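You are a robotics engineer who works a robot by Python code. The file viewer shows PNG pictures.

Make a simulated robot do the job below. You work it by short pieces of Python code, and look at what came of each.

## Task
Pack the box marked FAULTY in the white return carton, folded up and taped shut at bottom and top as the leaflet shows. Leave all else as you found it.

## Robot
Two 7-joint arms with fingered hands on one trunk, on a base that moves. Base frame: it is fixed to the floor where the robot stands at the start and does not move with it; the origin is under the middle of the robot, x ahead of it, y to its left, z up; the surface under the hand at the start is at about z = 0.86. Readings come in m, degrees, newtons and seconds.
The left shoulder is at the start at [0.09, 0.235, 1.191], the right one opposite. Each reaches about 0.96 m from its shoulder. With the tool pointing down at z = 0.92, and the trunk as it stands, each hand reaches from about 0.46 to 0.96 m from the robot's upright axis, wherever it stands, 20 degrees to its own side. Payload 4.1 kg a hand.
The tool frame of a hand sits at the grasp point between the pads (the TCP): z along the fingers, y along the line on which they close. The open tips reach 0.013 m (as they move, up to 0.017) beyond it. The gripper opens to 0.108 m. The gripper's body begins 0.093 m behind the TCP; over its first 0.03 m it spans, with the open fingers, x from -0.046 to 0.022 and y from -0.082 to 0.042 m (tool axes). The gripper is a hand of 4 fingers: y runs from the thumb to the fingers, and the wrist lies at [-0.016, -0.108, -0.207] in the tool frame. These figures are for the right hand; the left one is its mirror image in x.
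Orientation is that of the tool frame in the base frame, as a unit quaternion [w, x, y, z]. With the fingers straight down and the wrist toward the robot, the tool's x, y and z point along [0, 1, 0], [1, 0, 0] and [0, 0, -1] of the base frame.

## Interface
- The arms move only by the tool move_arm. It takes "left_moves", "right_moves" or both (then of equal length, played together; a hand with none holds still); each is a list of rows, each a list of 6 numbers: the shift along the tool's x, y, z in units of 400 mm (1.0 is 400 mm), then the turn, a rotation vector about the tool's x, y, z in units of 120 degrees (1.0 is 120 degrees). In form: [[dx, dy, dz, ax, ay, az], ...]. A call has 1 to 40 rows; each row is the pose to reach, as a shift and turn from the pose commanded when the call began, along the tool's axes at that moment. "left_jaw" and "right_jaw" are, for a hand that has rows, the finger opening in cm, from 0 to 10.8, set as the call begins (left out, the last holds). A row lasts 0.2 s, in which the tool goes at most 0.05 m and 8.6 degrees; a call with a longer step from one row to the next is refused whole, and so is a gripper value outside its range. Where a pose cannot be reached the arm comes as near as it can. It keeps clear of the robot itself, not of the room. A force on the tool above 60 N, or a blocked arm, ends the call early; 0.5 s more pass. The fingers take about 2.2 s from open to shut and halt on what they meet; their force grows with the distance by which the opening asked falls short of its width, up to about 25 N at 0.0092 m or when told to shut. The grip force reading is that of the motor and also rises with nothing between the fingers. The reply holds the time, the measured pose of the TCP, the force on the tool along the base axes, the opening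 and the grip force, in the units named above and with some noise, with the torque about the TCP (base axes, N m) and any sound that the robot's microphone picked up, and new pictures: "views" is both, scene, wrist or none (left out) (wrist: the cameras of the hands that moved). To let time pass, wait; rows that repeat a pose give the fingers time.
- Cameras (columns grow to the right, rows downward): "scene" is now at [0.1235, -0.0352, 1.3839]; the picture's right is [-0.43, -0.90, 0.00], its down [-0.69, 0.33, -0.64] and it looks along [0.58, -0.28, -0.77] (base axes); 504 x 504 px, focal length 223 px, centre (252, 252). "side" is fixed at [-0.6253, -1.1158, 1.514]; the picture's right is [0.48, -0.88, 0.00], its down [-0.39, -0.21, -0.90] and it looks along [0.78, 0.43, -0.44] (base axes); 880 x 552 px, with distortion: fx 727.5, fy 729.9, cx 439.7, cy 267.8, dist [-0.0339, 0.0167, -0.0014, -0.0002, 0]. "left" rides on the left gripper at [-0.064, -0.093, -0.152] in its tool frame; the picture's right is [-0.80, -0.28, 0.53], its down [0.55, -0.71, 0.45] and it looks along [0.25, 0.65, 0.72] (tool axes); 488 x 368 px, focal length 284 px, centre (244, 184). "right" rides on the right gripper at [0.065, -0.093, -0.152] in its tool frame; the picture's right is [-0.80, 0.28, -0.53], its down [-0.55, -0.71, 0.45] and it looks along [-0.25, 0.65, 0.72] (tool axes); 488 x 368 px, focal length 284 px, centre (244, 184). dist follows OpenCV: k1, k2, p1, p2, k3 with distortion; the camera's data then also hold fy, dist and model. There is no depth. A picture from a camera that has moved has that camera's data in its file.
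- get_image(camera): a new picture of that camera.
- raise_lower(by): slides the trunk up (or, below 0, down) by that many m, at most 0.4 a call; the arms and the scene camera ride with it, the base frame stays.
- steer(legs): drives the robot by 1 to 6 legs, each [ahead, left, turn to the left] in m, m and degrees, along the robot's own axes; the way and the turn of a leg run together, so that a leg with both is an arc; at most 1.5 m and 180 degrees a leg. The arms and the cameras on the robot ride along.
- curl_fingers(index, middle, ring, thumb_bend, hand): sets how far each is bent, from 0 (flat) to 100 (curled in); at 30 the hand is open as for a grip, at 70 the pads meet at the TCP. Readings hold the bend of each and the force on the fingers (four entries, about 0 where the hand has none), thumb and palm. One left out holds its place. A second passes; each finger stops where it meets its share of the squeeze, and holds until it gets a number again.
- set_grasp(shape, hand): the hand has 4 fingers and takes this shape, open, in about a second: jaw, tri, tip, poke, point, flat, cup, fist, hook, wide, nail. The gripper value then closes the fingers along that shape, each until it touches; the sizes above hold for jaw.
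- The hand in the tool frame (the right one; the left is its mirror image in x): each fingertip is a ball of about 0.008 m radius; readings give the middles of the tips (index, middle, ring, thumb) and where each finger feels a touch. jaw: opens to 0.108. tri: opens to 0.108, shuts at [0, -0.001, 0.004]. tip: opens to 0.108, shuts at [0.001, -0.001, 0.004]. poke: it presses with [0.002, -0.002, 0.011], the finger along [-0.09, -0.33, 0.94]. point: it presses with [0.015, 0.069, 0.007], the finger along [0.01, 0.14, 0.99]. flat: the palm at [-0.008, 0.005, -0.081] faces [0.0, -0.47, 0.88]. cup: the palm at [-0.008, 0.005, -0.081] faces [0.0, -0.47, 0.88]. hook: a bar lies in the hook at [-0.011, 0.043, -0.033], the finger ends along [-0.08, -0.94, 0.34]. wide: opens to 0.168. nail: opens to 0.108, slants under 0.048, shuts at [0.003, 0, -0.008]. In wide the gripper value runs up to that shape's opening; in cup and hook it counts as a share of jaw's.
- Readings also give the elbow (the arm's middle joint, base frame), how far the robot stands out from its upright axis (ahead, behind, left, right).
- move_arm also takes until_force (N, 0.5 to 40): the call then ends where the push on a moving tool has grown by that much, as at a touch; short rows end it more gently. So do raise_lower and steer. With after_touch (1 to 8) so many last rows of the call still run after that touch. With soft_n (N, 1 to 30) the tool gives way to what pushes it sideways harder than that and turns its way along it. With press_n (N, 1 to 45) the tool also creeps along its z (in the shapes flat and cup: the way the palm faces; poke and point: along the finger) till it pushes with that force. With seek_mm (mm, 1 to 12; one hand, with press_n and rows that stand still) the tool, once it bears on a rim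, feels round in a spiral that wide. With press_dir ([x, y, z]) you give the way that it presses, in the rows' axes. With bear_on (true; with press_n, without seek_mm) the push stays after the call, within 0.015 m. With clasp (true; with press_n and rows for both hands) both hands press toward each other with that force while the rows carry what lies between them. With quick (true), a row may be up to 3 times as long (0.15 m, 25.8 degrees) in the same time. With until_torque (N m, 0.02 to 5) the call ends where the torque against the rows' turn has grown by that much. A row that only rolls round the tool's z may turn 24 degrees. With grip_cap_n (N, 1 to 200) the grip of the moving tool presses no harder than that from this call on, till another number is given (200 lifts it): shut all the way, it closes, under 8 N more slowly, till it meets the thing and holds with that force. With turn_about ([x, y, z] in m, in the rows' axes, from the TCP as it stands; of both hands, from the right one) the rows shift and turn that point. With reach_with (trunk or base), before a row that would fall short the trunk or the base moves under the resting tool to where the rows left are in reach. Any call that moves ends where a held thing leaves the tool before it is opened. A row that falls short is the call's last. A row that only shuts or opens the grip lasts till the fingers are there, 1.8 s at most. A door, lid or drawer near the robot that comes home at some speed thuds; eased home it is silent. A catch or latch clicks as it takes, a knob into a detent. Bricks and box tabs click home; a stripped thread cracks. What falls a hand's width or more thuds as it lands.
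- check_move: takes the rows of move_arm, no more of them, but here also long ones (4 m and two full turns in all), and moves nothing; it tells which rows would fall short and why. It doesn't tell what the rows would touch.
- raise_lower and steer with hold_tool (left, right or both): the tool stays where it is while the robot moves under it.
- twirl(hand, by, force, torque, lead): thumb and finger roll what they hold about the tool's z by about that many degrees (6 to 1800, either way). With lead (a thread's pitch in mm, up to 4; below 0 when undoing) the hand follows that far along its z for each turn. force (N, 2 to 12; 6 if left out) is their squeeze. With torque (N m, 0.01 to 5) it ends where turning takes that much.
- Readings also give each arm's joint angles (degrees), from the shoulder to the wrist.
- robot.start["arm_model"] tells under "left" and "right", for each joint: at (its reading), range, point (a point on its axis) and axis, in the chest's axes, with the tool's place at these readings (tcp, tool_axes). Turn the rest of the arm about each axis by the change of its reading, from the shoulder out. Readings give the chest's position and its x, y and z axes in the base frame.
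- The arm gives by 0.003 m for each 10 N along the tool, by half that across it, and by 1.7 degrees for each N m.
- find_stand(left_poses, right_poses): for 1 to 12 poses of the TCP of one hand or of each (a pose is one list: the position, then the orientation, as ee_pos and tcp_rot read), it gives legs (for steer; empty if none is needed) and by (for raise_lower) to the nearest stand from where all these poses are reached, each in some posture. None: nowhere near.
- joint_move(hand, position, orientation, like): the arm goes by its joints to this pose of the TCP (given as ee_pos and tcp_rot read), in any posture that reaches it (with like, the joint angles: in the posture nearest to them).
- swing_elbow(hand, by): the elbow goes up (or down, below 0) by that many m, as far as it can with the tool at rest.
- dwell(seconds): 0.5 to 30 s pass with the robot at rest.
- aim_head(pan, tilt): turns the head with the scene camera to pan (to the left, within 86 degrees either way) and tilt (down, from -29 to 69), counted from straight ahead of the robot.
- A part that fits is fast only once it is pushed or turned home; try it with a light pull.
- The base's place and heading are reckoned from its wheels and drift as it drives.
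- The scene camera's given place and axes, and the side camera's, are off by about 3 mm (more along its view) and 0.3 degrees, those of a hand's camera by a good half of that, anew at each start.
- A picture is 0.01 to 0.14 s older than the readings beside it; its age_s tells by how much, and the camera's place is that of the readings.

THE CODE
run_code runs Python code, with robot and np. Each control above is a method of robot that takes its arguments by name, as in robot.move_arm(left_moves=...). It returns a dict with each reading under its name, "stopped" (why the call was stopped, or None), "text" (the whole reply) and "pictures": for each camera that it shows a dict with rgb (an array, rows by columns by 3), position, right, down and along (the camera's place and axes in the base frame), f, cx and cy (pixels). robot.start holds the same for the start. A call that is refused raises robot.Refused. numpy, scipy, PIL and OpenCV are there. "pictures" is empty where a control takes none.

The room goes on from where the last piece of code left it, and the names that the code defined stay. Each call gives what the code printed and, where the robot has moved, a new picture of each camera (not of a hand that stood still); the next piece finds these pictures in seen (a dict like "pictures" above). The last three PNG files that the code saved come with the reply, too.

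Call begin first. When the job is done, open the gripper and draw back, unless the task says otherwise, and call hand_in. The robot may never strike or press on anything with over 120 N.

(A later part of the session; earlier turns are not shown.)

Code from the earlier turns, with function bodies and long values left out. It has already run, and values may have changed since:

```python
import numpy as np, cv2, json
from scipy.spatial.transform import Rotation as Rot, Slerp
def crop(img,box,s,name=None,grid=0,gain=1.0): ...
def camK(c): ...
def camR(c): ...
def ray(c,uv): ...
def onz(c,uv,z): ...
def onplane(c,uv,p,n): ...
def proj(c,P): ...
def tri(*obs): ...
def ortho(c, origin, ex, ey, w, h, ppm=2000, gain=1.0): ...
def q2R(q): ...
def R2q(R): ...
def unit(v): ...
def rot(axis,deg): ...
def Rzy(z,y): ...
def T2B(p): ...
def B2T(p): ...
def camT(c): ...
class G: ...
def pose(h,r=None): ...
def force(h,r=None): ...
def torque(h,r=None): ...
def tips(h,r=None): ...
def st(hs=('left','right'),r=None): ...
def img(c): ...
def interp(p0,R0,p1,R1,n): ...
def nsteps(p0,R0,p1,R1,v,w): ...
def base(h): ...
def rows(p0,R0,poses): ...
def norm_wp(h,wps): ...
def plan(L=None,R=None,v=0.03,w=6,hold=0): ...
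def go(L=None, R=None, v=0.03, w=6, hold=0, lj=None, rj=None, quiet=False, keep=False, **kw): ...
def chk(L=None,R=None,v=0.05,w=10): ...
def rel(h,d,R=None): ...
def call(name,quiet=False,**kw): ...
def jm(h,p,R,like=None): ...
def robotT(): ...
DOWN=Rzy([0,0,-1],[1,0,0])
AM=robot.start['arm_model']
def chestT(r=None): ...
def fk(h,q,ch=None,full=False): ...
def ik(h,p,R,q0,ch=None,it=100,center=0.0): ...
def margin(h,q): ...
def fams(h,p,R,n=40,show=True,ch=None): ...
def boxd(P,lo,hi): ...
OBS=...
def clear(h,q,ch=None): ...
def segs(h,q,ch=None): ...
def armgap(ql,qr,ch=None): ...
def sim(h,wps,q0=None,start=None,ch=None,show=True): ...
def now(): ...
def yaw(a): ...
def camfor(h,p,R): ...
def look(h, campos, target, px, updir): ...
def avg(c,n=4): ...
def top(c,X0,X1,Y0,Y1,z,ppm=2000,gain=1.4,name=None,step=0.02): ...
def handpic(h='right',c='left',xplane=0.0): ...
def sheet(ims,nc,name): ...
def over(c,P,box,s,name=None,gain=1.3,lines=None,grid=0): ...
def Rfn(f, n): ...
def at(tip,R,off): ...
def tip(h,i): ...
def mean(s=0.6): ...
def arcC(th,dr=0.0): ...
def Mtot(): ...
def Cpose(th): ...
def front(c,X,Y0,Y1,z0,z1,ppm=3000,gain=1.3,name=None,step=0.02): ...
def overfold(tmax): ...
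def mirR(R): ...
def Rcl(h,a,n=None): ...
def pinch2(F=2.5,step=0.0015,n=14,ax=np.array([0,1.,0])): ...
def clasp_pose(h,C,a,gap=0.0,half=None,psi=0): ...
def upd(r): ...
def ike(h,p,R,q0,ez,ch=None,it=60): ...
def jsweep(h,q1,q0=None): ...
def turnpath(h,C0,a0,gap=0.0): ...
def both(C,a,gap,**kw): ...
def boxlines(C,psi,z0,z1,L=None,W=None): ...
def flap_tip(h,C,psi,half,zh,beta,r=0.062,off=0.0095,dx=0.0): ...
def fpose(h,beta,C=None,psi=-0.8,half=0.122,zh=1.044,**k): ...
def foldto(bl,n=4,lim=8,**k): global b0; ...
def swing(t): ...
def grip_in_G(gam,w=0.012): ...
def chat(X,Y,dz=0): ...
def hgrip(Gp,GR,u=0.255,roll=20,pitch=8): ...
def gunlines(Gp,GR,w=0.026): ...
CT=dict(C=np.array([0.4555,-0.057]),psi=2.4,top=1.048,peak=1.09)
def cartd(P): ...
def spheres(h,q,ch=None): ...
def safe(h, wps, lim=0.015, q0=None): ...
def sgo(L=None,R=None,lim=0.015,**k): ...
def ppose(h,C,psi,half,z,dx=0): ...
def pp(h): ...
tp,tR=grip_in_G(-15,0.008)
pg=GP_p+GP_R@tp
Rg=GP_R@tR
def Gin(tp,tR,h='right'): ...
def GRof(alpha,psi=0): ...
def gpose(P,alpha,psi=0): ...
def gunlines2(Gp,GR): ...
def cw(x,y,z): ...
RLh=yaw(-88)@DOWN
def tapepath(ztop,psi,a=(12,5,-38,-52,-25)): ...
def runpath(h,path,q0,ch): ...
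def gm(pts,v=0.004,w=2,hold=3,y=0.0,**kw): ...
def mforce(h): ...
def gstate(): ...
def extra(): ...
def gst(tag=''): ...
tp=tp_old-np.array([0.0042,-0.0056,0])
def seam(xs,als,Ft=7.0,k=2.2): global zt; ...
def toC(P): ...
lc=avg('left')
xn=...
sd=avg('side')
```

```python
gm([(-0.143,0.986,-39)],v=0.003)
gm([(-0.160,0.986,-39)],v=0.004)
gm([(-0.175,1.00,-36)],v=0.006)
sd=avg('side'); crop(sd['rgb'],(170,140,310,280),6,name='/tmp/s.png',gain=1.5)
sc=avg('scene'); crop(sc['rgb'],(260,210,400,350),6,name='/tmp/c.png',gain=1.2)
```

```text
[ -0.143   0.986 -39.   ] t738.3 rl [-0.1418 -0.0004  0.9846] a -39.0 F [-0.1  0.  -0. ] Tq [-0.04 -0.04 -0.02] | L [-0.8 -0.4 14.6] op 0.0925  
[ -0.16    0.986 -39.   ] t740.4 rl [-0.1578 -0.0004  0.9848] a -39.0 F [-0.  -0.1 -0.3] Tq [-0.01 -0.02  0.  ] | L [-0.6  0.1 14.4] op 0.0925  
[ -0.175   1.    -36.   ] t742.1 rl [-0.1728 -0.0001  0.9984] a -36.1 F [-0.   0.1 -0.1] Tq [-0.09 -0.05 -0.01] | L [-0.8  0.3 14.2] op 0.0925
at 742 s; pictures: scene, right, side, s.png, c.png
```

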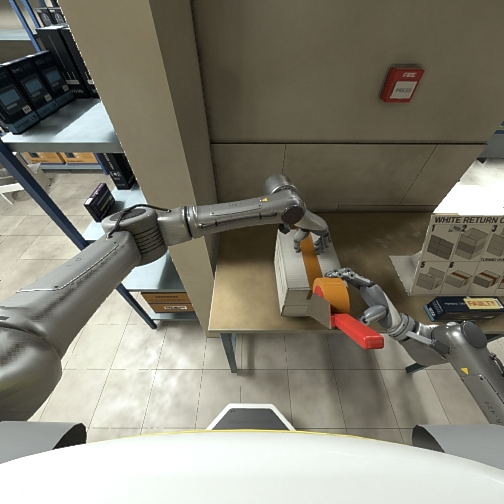

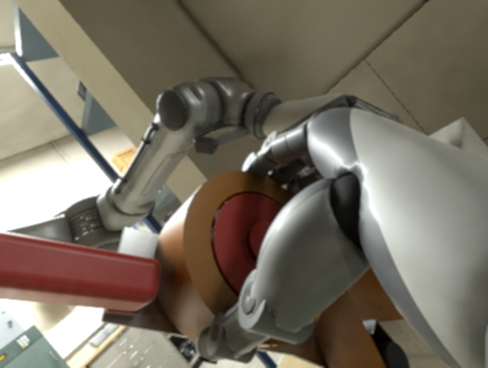

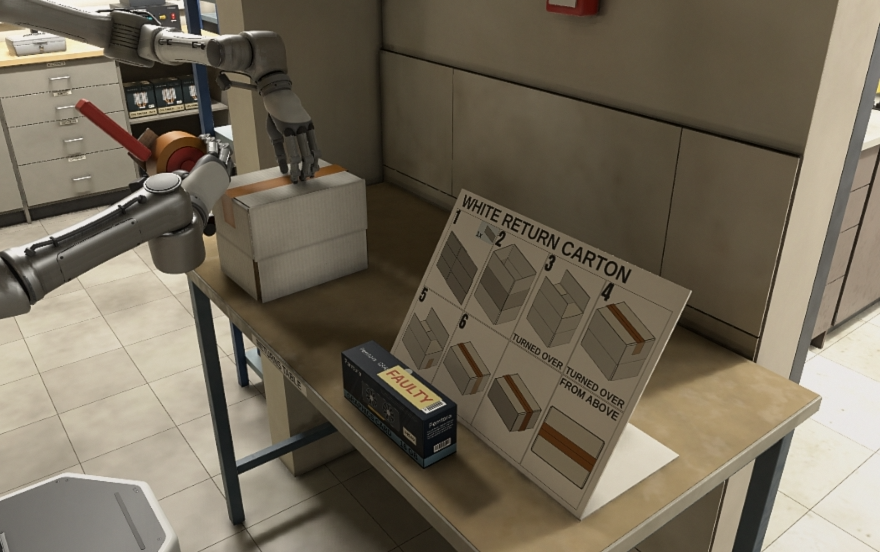

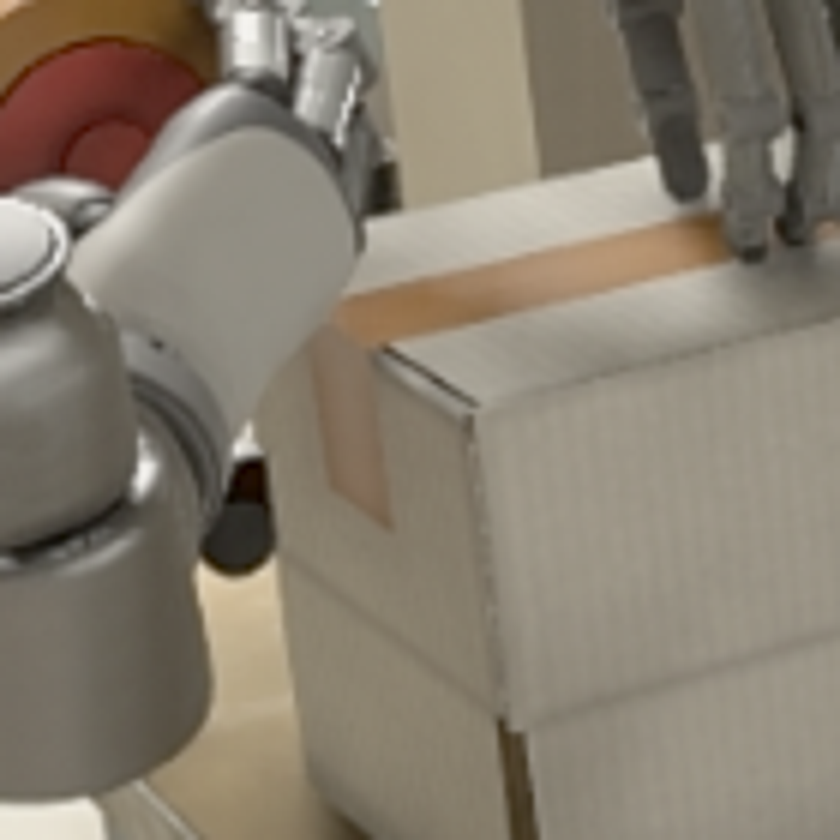

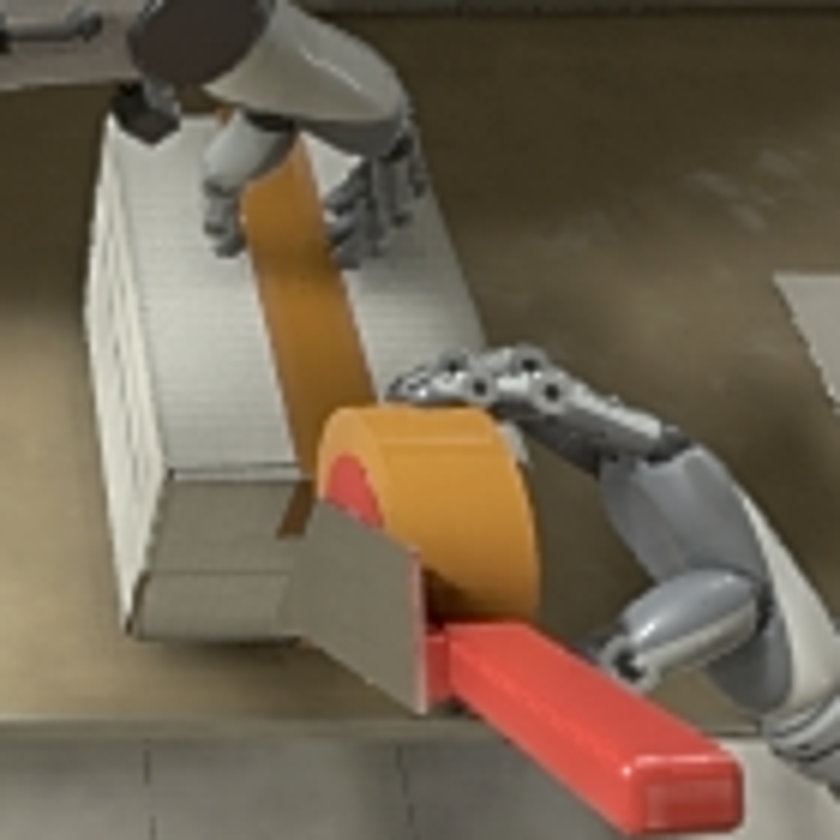

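```python
go(L=rel('left',[0,0,0.02]),v=0.003,keep=True,hold=2,quiet=True); gst('lifted')
go(L=[(cw(0.012,0.03,1.10),RLh),(cw(-0.03,0.09,1.12),RLh),(cw(-0.08,0.16,1.15),yaw(-75)@DOWN)],v=0.015,quiet=True); now()
gm([(-0.175,1.07,-36),(-0.13,1.11,-28),(-0.02,1.12,-10)],v=0.015,w=3)
now()
sd=avg('side'); crop(sd['rgb'],(190,70,400,310),4,name='/tmp/s.png',gain=1.4)
sc=avg('scene'); crop(sc['rgb'],(250,170,410,330),6,name='/tmp/c.png',gain=1.2)
```

```text
lifted t744.4 rl [-0.1721  0.0001  0.9987] a -36.1 F [-0.3 -0.3 -0.2] Tq [-0.02 -0.05 -0.04] | L [ 0.1 -0.2  0.2] op 0.0925  
clear [('left', (0.113, 'lwall', 'fore')), ('right', (0.067, 'carton', 'hand'))] gap 0.258
[ -0.02   1.12 -10.  ] t754.3 rl [-0.0182 -0.0002  1.118 ] a -9.8 F [ 0.1 -0.  -0.4] Tq [-0.04 -0.03  0.  ] | L [-0.  0. -0.] op 0.0925  
clear [('left', (0.113, 'lwall', 'fore')), ('right', (0.125, 'carton', 'hand'))] gap 0.217
at 754 s; pictures: scene, right, left, side, s.png, c.png
```

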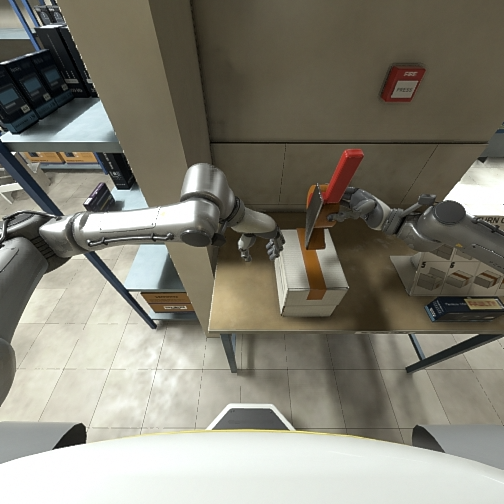

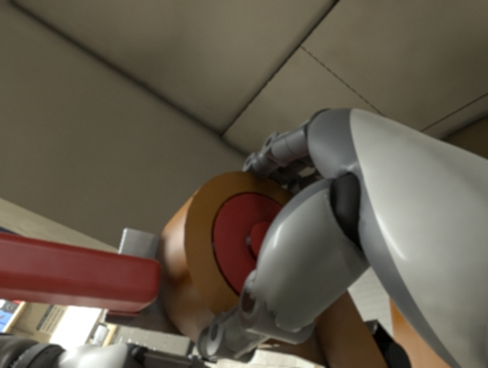

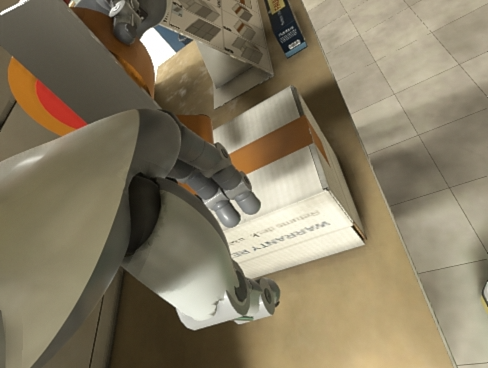

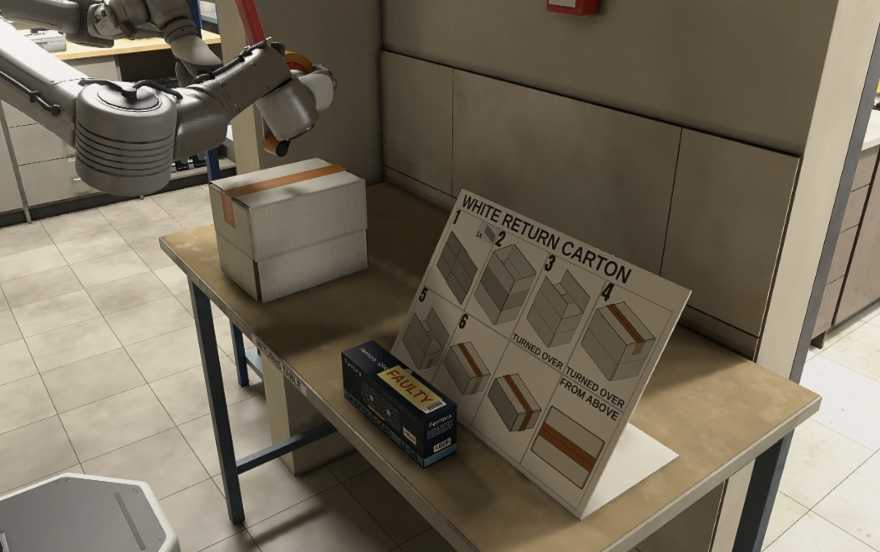

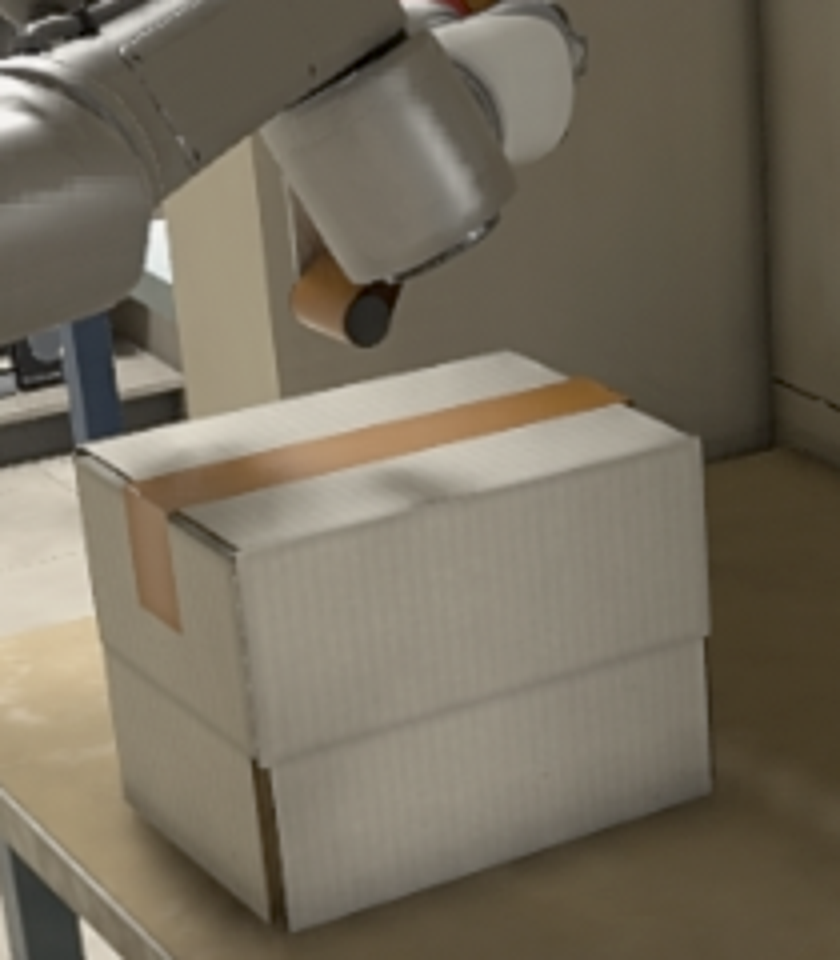

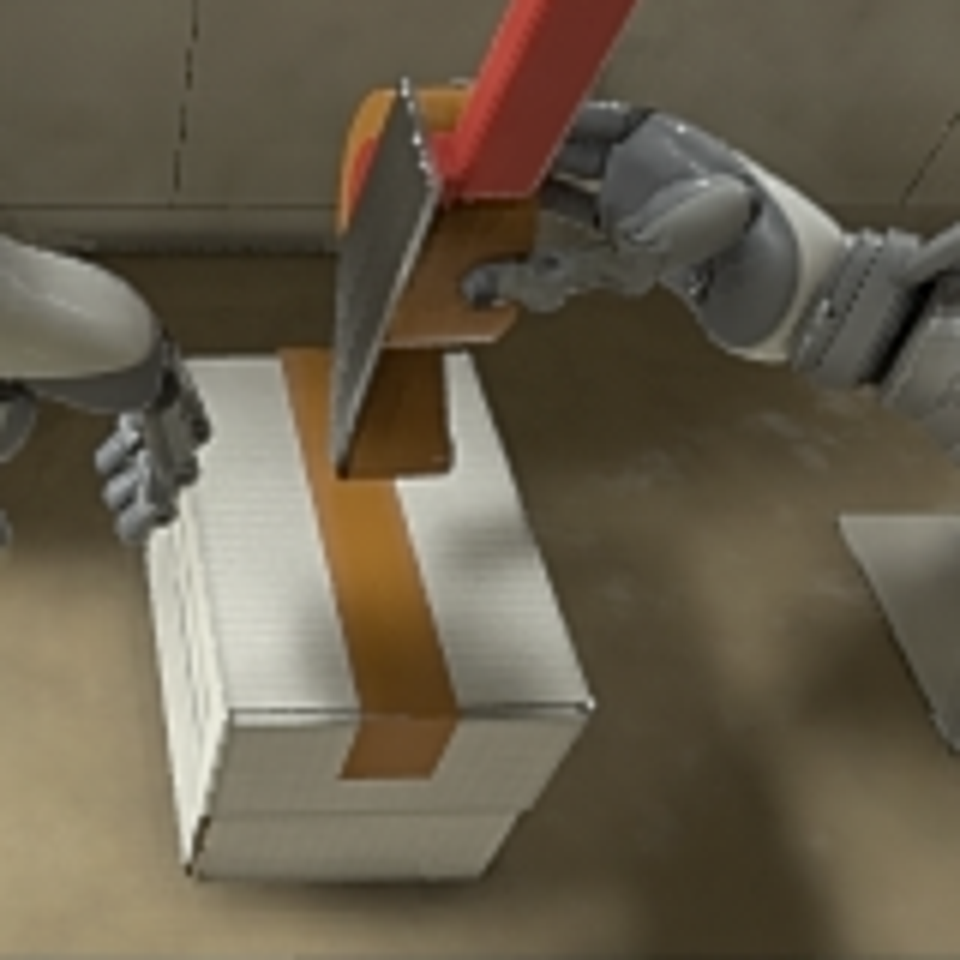

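```python
CT['peak']=1.05
print(robotT(), chestT()[0])
print(pg, Rg)
st()
dv=np.array([-0.11-robotT()[0],-0.036-robotT()[1],0])
p0,R0=pose('right')
ch=chat(-0.11,-0.036,0); print(ch)
Rh=Rot.from_rotvec(0.5*Rot.from_matrix(Rg@R0.T).as_rotvec()).as_matrix()@R0
for dz in (0,-0.07):
    ch=chat(-0.11,-0.036,dz)
    qs=sim('right',[(np.array([0.60,-0.26,1.17]),Rh),(pg+[-0.02,0.02,0.15],Rg),(pg+[0,0,0.04],Rg),(pg,Rg)],start=(p0+dv+[0,0,dz],R0),ch=ch)
```

```text
(np.float64(-0.13736695948292377), np.float64(0.1419660820140388), 0.5999999999999979) [-0.133   0.141   1.3968]
[ 0.7254 -0.3435  0.898 ] [[ 0.3633  0.9317  0.    ]
 [ 0.9317 -0.3633  0.    ]
 [ 0.      0.     -1.    ]]
t 754.3 stopped: None
  left p [0.3563 0.1247 1.1522] z [ 0.01  0.   -1.  ] y [ 0.26 -0.97 -0.  ] F [ 0.6 -1.1  0. ] Tq [0.01 0.01 0.03] open 0.0454 grip 0.1 ff [0.0, 0.0, 0.0, 0.0, 0.1, 0.0]
     q [59.9, 41.9, -60.6, 130.3, 62.9, -66.7, 20.4] elbow [0.264 0.562 1.288]
  right p [ 0.4625 -0.0426  1.2454] z [-0.04  1.    0.  ] y [ 0.99  0.04 -0.09] F [ 0.3 -0.1 -4.4] Tq [-0.04 -0.03  0.  ] open 0.0925 grip 25.0 ff [17.9, 15.3, 3.8, 0.0, 36.6, 0.1]
     q [25.2, 70.5, -30.0, 117.5, 136.2, -13.4, 31.1] elbow [ 0.077 -0.439  1.289]
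  | right_touch: [[0.0073, 0.0477, 0.0045], [-0.0089, 0.0529, 0.0037], [-0.0251, 0.0508, 0.001], [-0.0064, -0.0507, -0.012]]
  | right joints allow a turn about the tool's z of: [160.0, -190.0]
(array([-0.1056, -0.037 ,  1.3968]), array([[ 0.9999, -0.0114,  0.0042],
       [ 0.0114,  0.9999, -0.0012],
       [-0.0041,  0.0012,  1.    ]]))
right q [ 111.   60. -139.  104.  139.   10.   44.] margin 8 err 0.0 clear (0.113, 'leaflet', 'hand') elb [ 0.27 -0.47  1.58]
right q [  91.   29. -147.   42.  164.  -24.   17.] margin 0 err 0.097 clear (0.086, 'leaflet', 'fore') elb [ 0.37 -0.32  1.42]
right q [  68.   11. -147.    2.  139.  -35.   38.] margin 0 err 0.057 clear (0.066, 'leaflet', 'fore') elb [ 0.32 -0.26  1.23]
right q [  64.   10. -147.    2.  135.  -30.   42.] margin 0 err 0.011 clear (0.059, 'leaflet', 'fore') elb [ 0.31 -0.26  1.21]
right q [ 120.   62. -142.  107.  134.    5.   53.] margin 5 err 0.0 clear (0.09, 'leaflet', 'fore') elb [ 0.24 -0.47  1.55]
right q [  99.   32. -147.   46.  164.  -29.   17.] margin 0 err 0.103 clear (0.083, 'back', 'hand') elb [ 0.36 -0.33  1.4 ]
right q [  74.   12. -147.    2.  144.  -42.   33.] margin 0 err 0.096 clear (0.064, 'back', 'hand') elb [ 0.34 -0.26  1.2 ]
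right q [  70.   11. -147.    2.  141.  -38.   36.] margin 0 err 0.034 clear (0.066, 'leaflet', 'fore') elb [ 0.33 -0.26  1.18]
at 754 s; pictures: none, as the robot has not moved
```

```python
print(np.array(AM['right']['range']))
def allik(h,p,R,ch,n=60,seed=0):
    rng=np.random.default_rng(seed); lim=np.array(AM[h]['range']); out=[]
    for i in range(n):
        q0=lim[:,0]+(lim[:,1]-lim[:,0])*(0.1+0.8*rng.random(7))
        q,e=ik(h,p,R,q0,ch,it=80,center=3)
        if e<1e-3 and all(np.abs(q-o).max()>20 for o in out): out.append(q)
    out.sort(key=lambda q:-margin(h,q))
    return out
for dz in (0,-0.07):
    ch=chat(-0.11,-0.036,dz); print('dz',dz)
    for q in allik('right',pg,Rg,ch)[:8]:
        print(q.round(0),round(margin('right',q)),clear('right',q,ch),fk('right',q,ch,True)[2][3].round(2))
```

```text
[[ -66.  170.]
 [ -23.  147.]
 [-147.  147.]
 [   2.  144.]
 [-164.  164.]
 [-115.  115.]
 [-172.  172.]]
dz 0
[ 64.  32. -99.  45.  50. -36.  84.] 43 (0.028, 'leaflet', 'fore') [ 0.32 -0.38  1.26]
[ 51.  23. -48.  38.  23. -47.  58.] 36 (0.038, 'leaflet', 'fore') [ 0.29 -0.35  1.19]
[ 49.  13. -17.  32.   3. -47.  43.] 30 (0.051, 'leaflet', 'fore') [ 0.29 -0.3   1.18]
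[ 52.   6.  13.  26. -19. -44.  33.] 24 (0.058, 'leaflet', 'fore') [ 0.3  -0.26  1.19]
[ 56.   3.  37.  23. -38. -40.  27.] 21 (0.06, 'leaflet', 'fore') [ 0.31 -0.25  1.2 ]
[ 73.  -1. 129.  48. 115.  23. 142.] 18 (0.06, 'leaflet', 'fore') [ 0.33 -0.21  1.26]
[  61.   28.  -64.   20. -124.   36. -141.] 18 (0.023, 'leaflet', 'fore') [ 0.32 -0.36  1.26]
[  56.   26.  -37.   23. -147.   41. -146.] 17 (0.022, 'leaflet', 'fore') [ 0.31 -0.36  1.24]
dz -0.07
[ 52.  31. -51.  55.  28. -58.  61.] 53 (0.024, 'leaflet', 'fore') [ 0.29 -0.4   1.15]
[  70.   40. -100.   60.   51.  -42.   87.] 47 (0.017, 'leaflet', 'fore') [ 0.33 -0.42  1.25]
[ 47.  19. -22.  50.   9. -61.  44.] 42 (0.043, 'leaflet', 'fore') [ 0.28 -0.34  1.1 ]
[  64.   38.  -69.   38. -125.   46. -132.] 36 (0.008, 'leaflet', 'fore') [ 0.32 -0.41  1.23]
[  73.   37.  -99.   36. -101.   37. -127.] 34 (0.016, 'leaflet', 'fore') [ 0.34 -0.4   1.27]
[ 50.   6.  12.  45. -15. -59.  27.] 29 (0.054, 'carton', 'elbow') [ 0.29 -0.27  1.1 ]
[  80.   35. -124.   36.  -79.   28. -127.] 23 (0.026, 'leaflet', 'fore') [ 0.35 -0.38  1.29]
[ 58.  -3.  48.  40. -41. -51.  13.] 20 (0.024, 'carton', 'elbow') [ 0.3  -0.21  1.14]
at 754 s; pictures: none, as the robot has not moved
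```

```python
def gunpts(p,R):
    GR=R@tR.T; GP=p-GR@tp
    loc=[]
    for w in (-0.03,0.026):
        for th in np.radians(np.arange(0,360,45)):
            loc.append([0.056+0.054*np.cos(th),0.112+0.054*np.sin(th),w])
            loc.append([0.0135*np.cos(th),0.0135*np.sin(th),w])
    for u in (0.17,0.23,0.30):
        for dv in (-0.014,0.014):
            for w in (-0.014,0.014): loc.append([0.027+dv,u,w])
    return GP+np.array(loc)@GR.T
def gunclear(p,R):
    P=gunpts(p,R); return min((round(float(f(P).min()),3),k) for k,f in OBS.items())
def jpath(h,q0,q1,ch=None,n=6,gun=False,show=True):
    out=[]
    for t in np.linspace(0,1,n+1)[1:]:
        q=np.array(q0)*(1-t)+np.array(q1)*t; p,R=fk(h,q,ch); out.append((p,R))
        if show: print(q.round(0),p.round(3),clear(h,q,ch),gunclear(p,R) if gun else '')
    return out
ch=chat(-0.11,-0.036,0)
qa,e=ike('right',pg+[-0.06,0.03,0.17],Rg,[64,32,-99,45,50,-36,84],1.33,ch); print(qa,e)
q0=np.array(G.last['right_joint angles'])
wps=jpath('right',q0,qa,ch,8,True)
sim('right',wps+[(pg+[0,0,0.05],Rg),(pg,Rg)],start=fk('right',q0,ch),ch=ch);
```

```text
[ 63.7     51.5554 -76.0591  88.3306  40.9704 -66.8185  85.2353] 0.00012661437335270372
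[ 30.  68. -36. 114. 124. -20.  38.] [ 0.495 -0.206  1.208] (0.102, 'leaflet', 'fore') (0.072, 'carton')
[ 35.  66. -42. 110. 112. -27.  45.] [ 0.506 -0.199  1.166] (0.08, 'leaflet', 'fore') (0.077, 'carton')
[ 40.  63. -47. 107. 100. -33.  51.] [ 0.52  -0.2    1.123] (0.066, 'leaflet', 'fore') (0.062, 'carton')
[ 44.  61. -53. 103.  89. -40.  58.] [ 0.538 -0.21   1.086] (0.061, 'leaflet', 'fore') (0.05, 'carton')
[ 49.  59. -59.  99.  77. -47.  65.] [ 0.562 -0.229  1.057] (0.068, 'leaflet', 'fore') (0.054, 'carton')
[ 54.  56. -65.  96.  65. -53.  72.] [ 0.591 -0.255  1.042] (0.085, 'leaflet', 'fore') (0.04, 'carton')
[ 59.  54. -70.  92.  53. -60.  78.] [ 0.627 -0.285  1.045] (0.102, 'leaflet', 'fore') (0.024, 'carton')
[ 64.  52. -76.  88.  41. -67.  85.] [ 0.665 -0.314  1.068] (0.121, 'leaflet', 'fore') (0.039, 'leaflet')
right q [ 31.  69. -37. 114. 126. -20.  36.] margin 28 err 0.0 clear (0.102, 'leaflet', 'fore') elb [ 0.13 -0.61  1.29]
right q [ 38.  67. -45. 110. 117. -24.  42.] margin 32 err 0.0 clear (0.08, 'leaflet', 'fore') elb [ 0.16 -0.6   1.3 ]
right q [ 45.  66. -55. 107. 105. -29.  49.] margin 36 err 0.0 clear (0.066, 'leaflet', 'fore') elb [ 0.19 -0.58  1.31]
right q [ 51.  64. -63. 103.  93. -34.  58.] margin 39 err 0.0 clear (0.061, 'leaflet', 'fore') elb [ 0.21 -0.57  1.32]
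right q [ 55.  61. -69. 100.  79. -40.  67.] margin 42 err 0.0 clear (0.065, 'leaflet', 'fore') elb [ 0.23 -0.55  1.33]
right q [ 59.  58. -73.  96.  67. -49.  74.] margin 46 err 0.0 clear (0.077, 'leaflet', 'fore') elb [ 0.25 -0.53  1.33]
right q [ 62.  55. -76.  92.  54. -57.  81.] margin 50 err 0.0 clear (0.097, 'leaflet', 'fore') elb [ 0.27 -0.51  1.33]
right q [ 65.  52. -79.  89.  42. -66.  87.] margin 49 err 0.0 clear (0.114, 'leaflet', 'hand') elb [ 0.29 -0.49  1.34]
right q [ 60.  37. -81.  55.  42. -47.  77.] margin 53 err 0.0 clear (0.033, 'leaflet', 'fore') elb [ 0.31 -0.41  1.27]
right q [ 58.  30. -81.  43.  42. -41.  75.] margin 41 err 0.0 clear (0.028, 'leaflet', 'fore') elb [ 0.31 -0.38  1.23]
at 754 s; pictures: none, as the robot has not moved
```

```python
def drive_to(X,Y,hd=0.0,**kw):
    x,y,h=robotT(); d=yaw(-h)@np.array([X-x,Y-y,0])
    r=call('steer',quiet=True,legs=[[float(d[0]),float(d[1]),float(hd-h)]],**kw); print('robot',np.round(robotT(),4),r['stopped'],extra())
drive_to(-0.11,-0.036,0.6)
now()
wp=[(np.array([0.37,0.15,1.17]),yaw(-60)@DOWN)]
sim('left',wp); go(L=wp,v=0.025,quiet=True); now(); st()
sc=avg('scene'); top(sc,0.25,0.70,-0.25,0.20,1.047,ppm=2000,name='/tmp/top1.png');
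```

```text
robot [-0.1106 -0.0362  0.7   ] None []
clear [('left', (0.124, 'lwall', 'fore')), ('right', (0.125, 'leaflet', 'fore'))] gap 0.218
left q [ 46.  75. -48. 142.  72. -56.  17.] margin 2 err 0.0 clear (0.117, 'lwall', 'fore') elb [0.15 0.54 1.36]
clear [('left', (0.122, 'lwall', 'fore')), ('right', (0.127, 'leaflet', 'fore'))] gap 0.421
t 758.8 stopped: None
  left p [0.3681 0.1511 1.1715] z [-0. -0. -1.] y [ 0.5  -0.87 -0.  ] F [ 0.4 -0.9  0.3] Tq [-0.    0.03 -0.02] open 0.0451 grip 0.1 ff [0.1, 0.0, 0.0, 0.0, 0.0, 0.0]
     q [45.2, 74.8, -47.2, 142.5, 72.3, -56.7, 17.2] elbow [0.139 0.544 1.357]
  right p [ 0.4917 -0.2181  1.246 ] z [-0.05  1.   -0.  ] y [ 1.    0.05 -0.09] F [ 0.2 -0.6 -4.4] Tq [-0.05 -0.04 -0.01] open 0.0925 grip 25.2 ff [17.8, 15.2, 4.1, 0.0, 36.8, 0.0]
     q [25.2, 70.5, -29.9, 117.3, 136.2, -13.5, 31.1] elbow [ 0.109 -0.616  1.288]
  | right_touch: [[0.008, 0.0477, 0.0038], [-0.008, 0.0526, 0.0037], [-0.0248, 0.0516, 0.001], [-0.0053, -0.0522, -0.0117]]
  | left joints allow a turn about the tool's z of: [210.0, 0.0]
at 759 s; pictures: scene, right, left, side, top1.png
```

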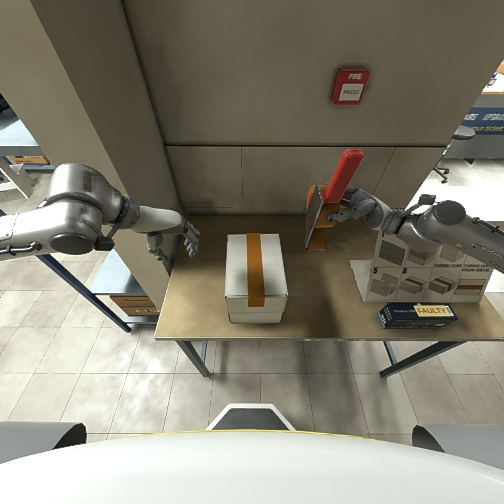

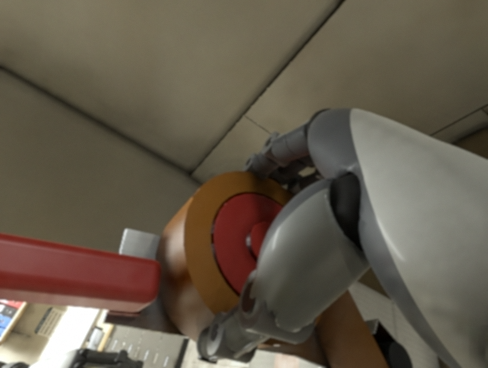

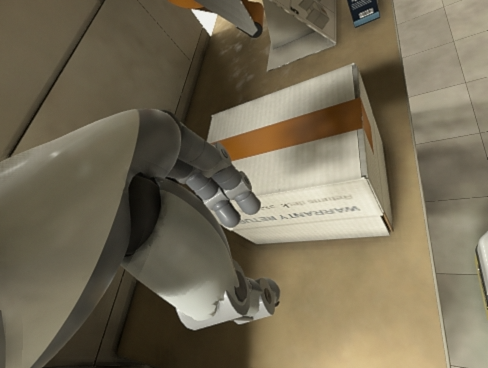

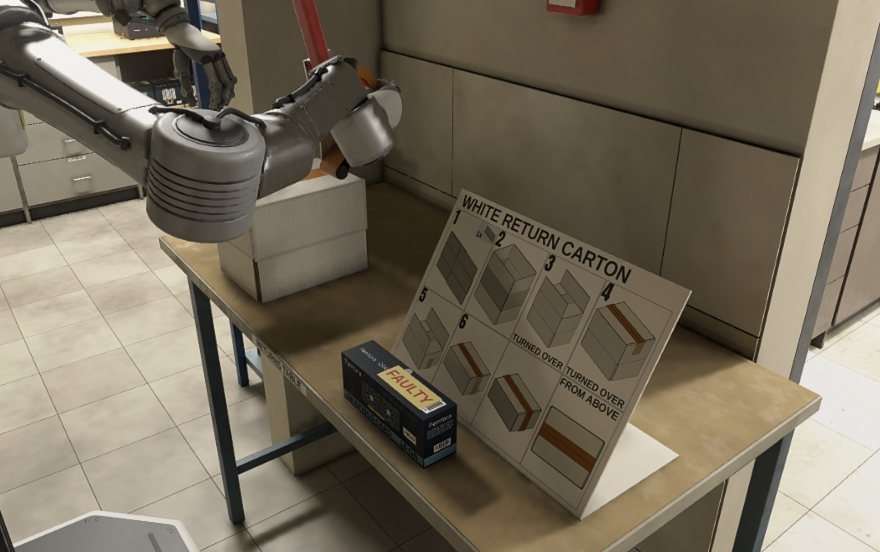

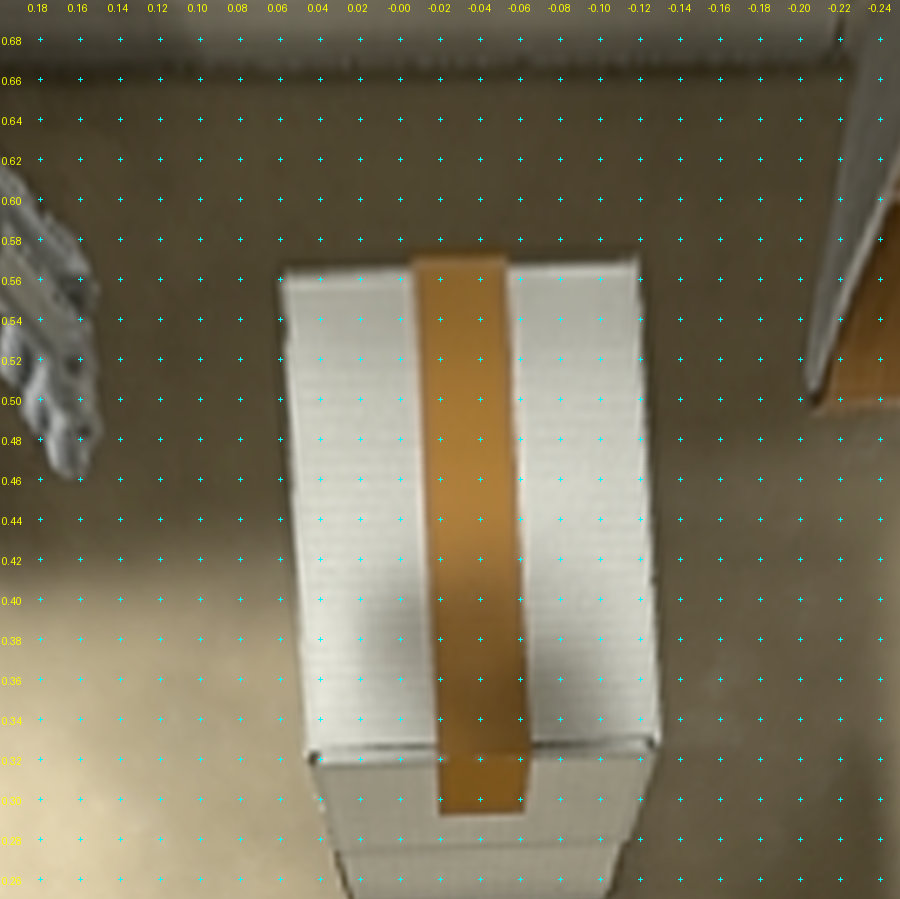

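```python
pg2=pg+np.array([-0.012,0.03,0])
ch=chestT()
qa,e=ike('right',pg2+[-0.05,0.015,0.20],Rg,[64,45,-80,70,45,-56,84],1.35,ch); print(qa,e)
q0=np.array(G.last['right_joint angles'])
wps=jpath('right',q0,qa,ch,8,True,show=False)
wps=[(p+np.array([0,0,0.06*np.sin(np.pi*(i+1)/8)]),R) for i,(p,R) in enumerate(wps)]
wps+=[(pg2+[-0.01,0,0.09],Rg)]
for p,R in wps: print(p.round(3),gunclear(p,R))
sim('right',wps+[(pg2,Rg)]);
```

```text
[ 66.4723  52.6268 -76.4199  91.2859  43.2165 -69.5581  86.1704] 8.595337233690061e-06
[ 0.495 -0.2    1.236] (0.079, 'carton')
[ 0.503 -0.191  1.216] (0.086, 'carton')
[ 0.516 -0.19   1.191] (0.096, 'carton')
[ 0.534 -0.199  1.161] (0.086, 'carton')
[ 0.558 -0.217  1.131] (0.081, 'carton')
[ 0.588 -0.242  1.107] (0.064, 'leaflet')
[ 0.624 -0.27   1.094] (0.041, 'leaflet')
[ 0.663 -0.299  1.098] (0.031, 'leaflet')
[ 0.703 -0.314  0.988] (0.091, 'table')
right q [ 34.  71. -38. 115. 127. -19.  39.] margin 28 err 0.0 clear (0.119, 'leaflet', 'fore') elb [ 0.14 -0.61  1.31]
right q [ 42.  71. -46. 113. 118. -25.  47.] margin 30 err 0.0 clear (0.118, 'leaflet', 'fore') elb [ 0.16 -0.6   1.33]
right q [ 50.  70. -54. 111. 107. -32.  54.] margin 32 err 0.0 clear (0.12, 'leaflet', 'fore') elb [ 0.19 -0.59  1.35]
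right q [ 56.  68. -61. 108.  96. -39.  62.] margin 35 err 0.0 clear (0.126, 'leaflet', 'fore') elb [ 0.22 -0.57  1.36]
right q [ 61.  65. -67. 104.  85. -46.  68.] margin 38 err 0.0 clear (0.134, 'leaflet', 'fore') elb [ 0.24 -0.55  1.37]
right q [ 64.  61. -72. 101.  72. -53.  75.] margin 41 err 0.0 clear (0.134, 'leaflet', 'hand') elb [ 0.26 -0.53  1.37]
right q [ 67.  57. -76.  96.  59. -61.  81.] margin 45 err 0.0 clear (0.134, 'leaflet', 'hand') elb [ 0.28 -0.51  1.37]
right q [ 69.  53. -80.  92.  44. -68.  88.] margin 47 err 0.0 clear (0.14, 'leaflet', 'hand') elb [ 0.3  -0.49  1.36]
right q [ 62.  43. -82.  70.  40. -55.  84.] margin 51 err 0.0 clear (0.069, 'leaflet', 'fore') elb [ 0.31 -0.44  1.29]
right q [ 58.  32. -83.  50.  38. -45.  81.] margin 48 err 0.0 clear (0.049, 'leaflet', 'fore') elb [ 0.31 -0.39  1.24]
at 759 s; pictures: none, as the robot has not moved
```

```python
for i,d in ((4,[0.01,0.0,0]),(5,[0.02,0.005,0]),(6,[0.025,0.012,0]),(7,[0.02,0.015,0])):
    wps[i]=(wps[i][0]+np.array(d),wps[i][1])
print([gunclear(p,R) for p,R in wps])
go(R=wps[:4],v=0.02,w=5,quiet=True); now(); print(G.last['right_joint angles'],G.last['stopped'])
go(R=wps[4:8],v=0.02,w=5,quiet=True); now(); print(G.last['right_joint angles'],G.last['stopped'])
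sim('right',[wps[8],(pg2,Rg)]);
```

```text
[(0.079, 'carton'), (0.086, 'carton'), (0.096, 'carton'), (0.086, 'carton'), (0.082, 'carton'), (0.072, 'leaflet'), (0.061, 'leaflet'), (0.055, 'leaflet'), (0.091, 'table')]
clear [('left', (0.123, 'lwall', 'fore')), ('right', (0.133, 'leaflet', 'fore'))] gap 0.403
[66.2, 71.0, -74.3, 108.9, 102.4, -31.5, 60.2] None
clear [('left', (0.123, 'lwall', 'fore')), ('right', (0.161, 'alarm', 'hand'))] gap 0.352
[77.2, 51.2, -93.4, 88.3, 48.5, -61.3, 93.8] None
right q [ 67.  43. -93.  70.  43. -50.  90.] margin 54 err 0.0 clear (0.075, 'leaflet', 'fore') elb [ 0.32 -0.44  1.33]
right q [ 60.  32. -91.  49.  41. -41.  86.] margin 47 err 0.0 clear (0.05, 'leaflet', 'fore') elb [ 0.31 -0.38  1.26]
at 766 s; pictures: scene, right, side
```

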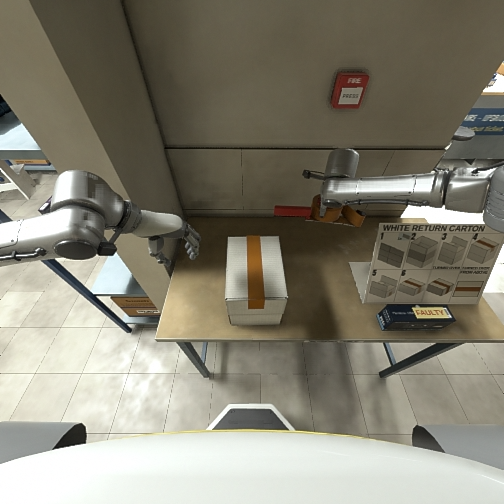

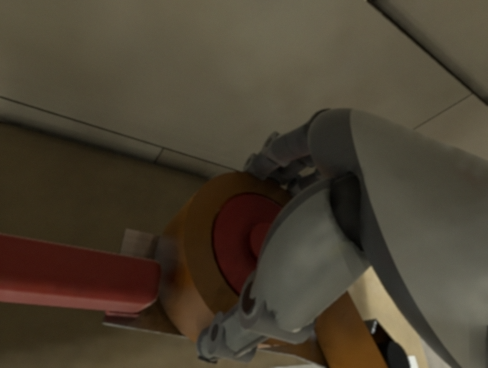

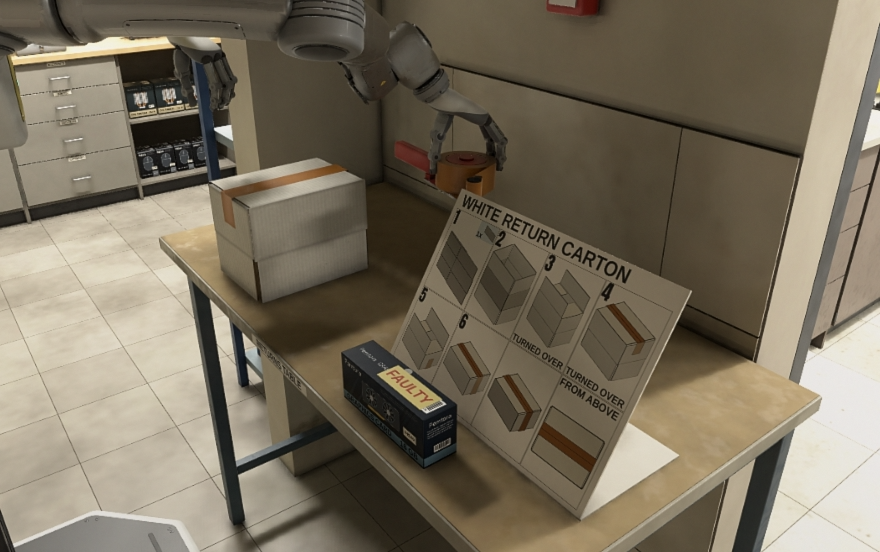

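```python
go(R=[wps[8],(pg2+[0,0,0.03],Rg)],v=0.015,quiet=True); now(); print(G.last['right_joint angles'],G.last['stopped'])
mean()
go(R=(pg2+[0,0,-0.006],Rg),v=0.002,until_force=4.5,keep=True); now()
mean(); print(mforce('right'),torque('right'))
```

```text
clear [('left', (0.122, 'lwall', 'fore')), ('right', (0.054, 'leaflet', 'fore'))] gap 0.405
[64.4, 36.5, -95.8, 58.6, 43.1, -44.0, 90.8] None
t 773.5 stopped: stopped in row 16 (right hand): the force on the tool changed by as much as was asked; the commanded pose now lies on the row's line, as far along as the tool got
  right p [ 0.713  -0.313   0.9003] z [-0.    0.01 -1.  ] y [ 0.93 -0.36 -0.  ] F [-0.8  1.4 -1.7] Tq [-0.07 -0.02 -0.03] open 0.0926 grip 25.0 ff [17.8, 15.4, 3.8, 0.1, 37.1, 0.0]
     q [62.0, 32.8, -96.1, 51.7, 43.0, -40.0, 89.4] elbow [ 0.314 -0.389  1.268]
  | right_touch: [[0.0087, 0.0474, 0.0037], [-0.0078, 0.0533, 0.0035], [-0.0253, 0.0513, 0.0012], [-0.0058, -0.0518, -0.0112]]
  | right joints allow a turn about the tool's z of: [30.0, -30.0]
  | stopped in row 16 (right hand): the force on the tool changed by as much as was asked; the commanded pose now lies on the row's line, as far along as the tool got
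  err right [-0.0004  0.0005  0.0083] 0.4
clear [('left', (0.122, 'lwall', 'fore')), ('right', (0.051, 'leaflet', 'fore'))] gap 0.407
[-0.3222  1.3024 -1.65  ] [-0.0931 -0.0857  0.02  ]
at 774 s; pictures: scene, right, side
```

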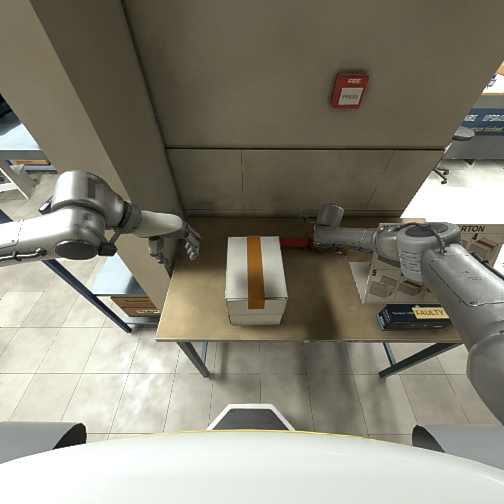

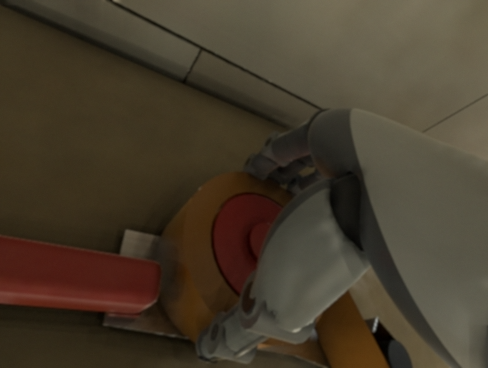

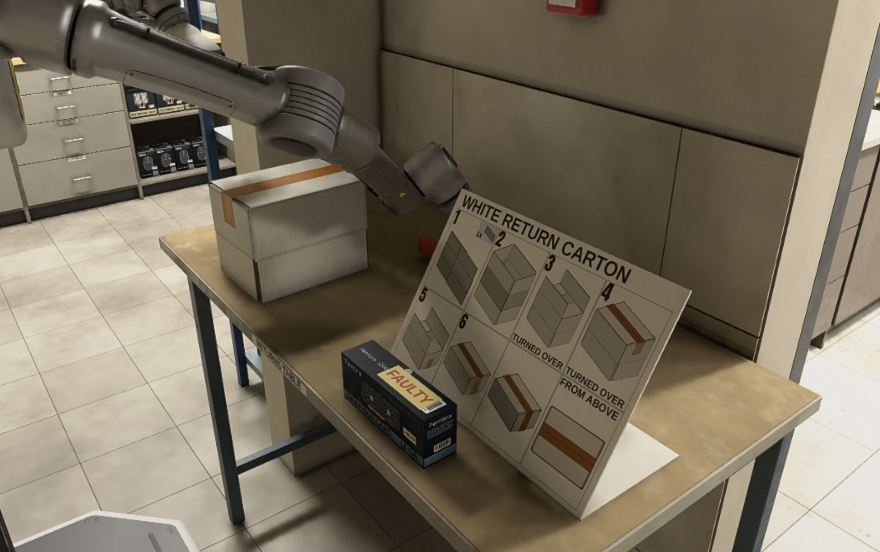

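```python
go(R=(np.array([pg2[0],pg2[1],0.8982]),Rg),keep=True,hold=3,quiet=True); print(mforce('right'),torque('right'),pose('right')[0])
pg3,Rg3=pose('right'); q_park=list(G.last['right_joint angles']); base_park=robotT(); chest_park=chestT()[0]
go(R=rel('right',[0,0,0]),keep=True,hold=6,rj=11.2,quiet=True); print(mforce('right'),G.last['right_opening'],G.last['right_finger forces'])
go(R=rel('right',[0,0,0]),keep=True,hold=6,rj=13,quiet=True); print(mforce('right'),G.last['right_opening'],G.last['right_finger forces'])
rc_park=avg('right')
go(R=rel('right',[0,0,0.09]),v=0.012,quiet=True,until_force=3); st(['right']); now()
```

```text
[-0.7426  1.3108  1.62  ] [-0.0584 -0.114   0.03  ] [ 0.7143 -0.3133  0.8999]
[-0.5101  0.3299 -0.43  ] 0.1117 [0.1, 0.0, 0.0, 0.0, 1.7, 0.1]
[-0.2462  0.1086  0.21  ] 0.1305 [0.0, 0.1, 0.0, 0.0, 0.1, 0.0]
t 785.1 stopped: None
  right p [ 0.7141 -0.3128  0.9858] z [ 0.01  0.   -1.  ] y [ 0.93 -0.37  0.  ] F [-0.2  0.1 -0.3] Tq [-0.02  0.01  0.05] open 0.1305 grip 0.1 ff [0.0, 0.0, 0.0, 0.0, 0.0, 0.0]
     q [67.4, 41.8, -93.4, 67.4, 43.8, -49.0, 90.4] elbow [ 0.32  -0.432  1.331]
  | right joints allow a turn about the tool's z of: [50.0, -40.0]
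clear [('left', (0.122, 'lwall', 'fore')), ('right', (0.075, 'leaflet', 'fore'))] gap 0.398
at 785 s; pictures: scene, right, side
```

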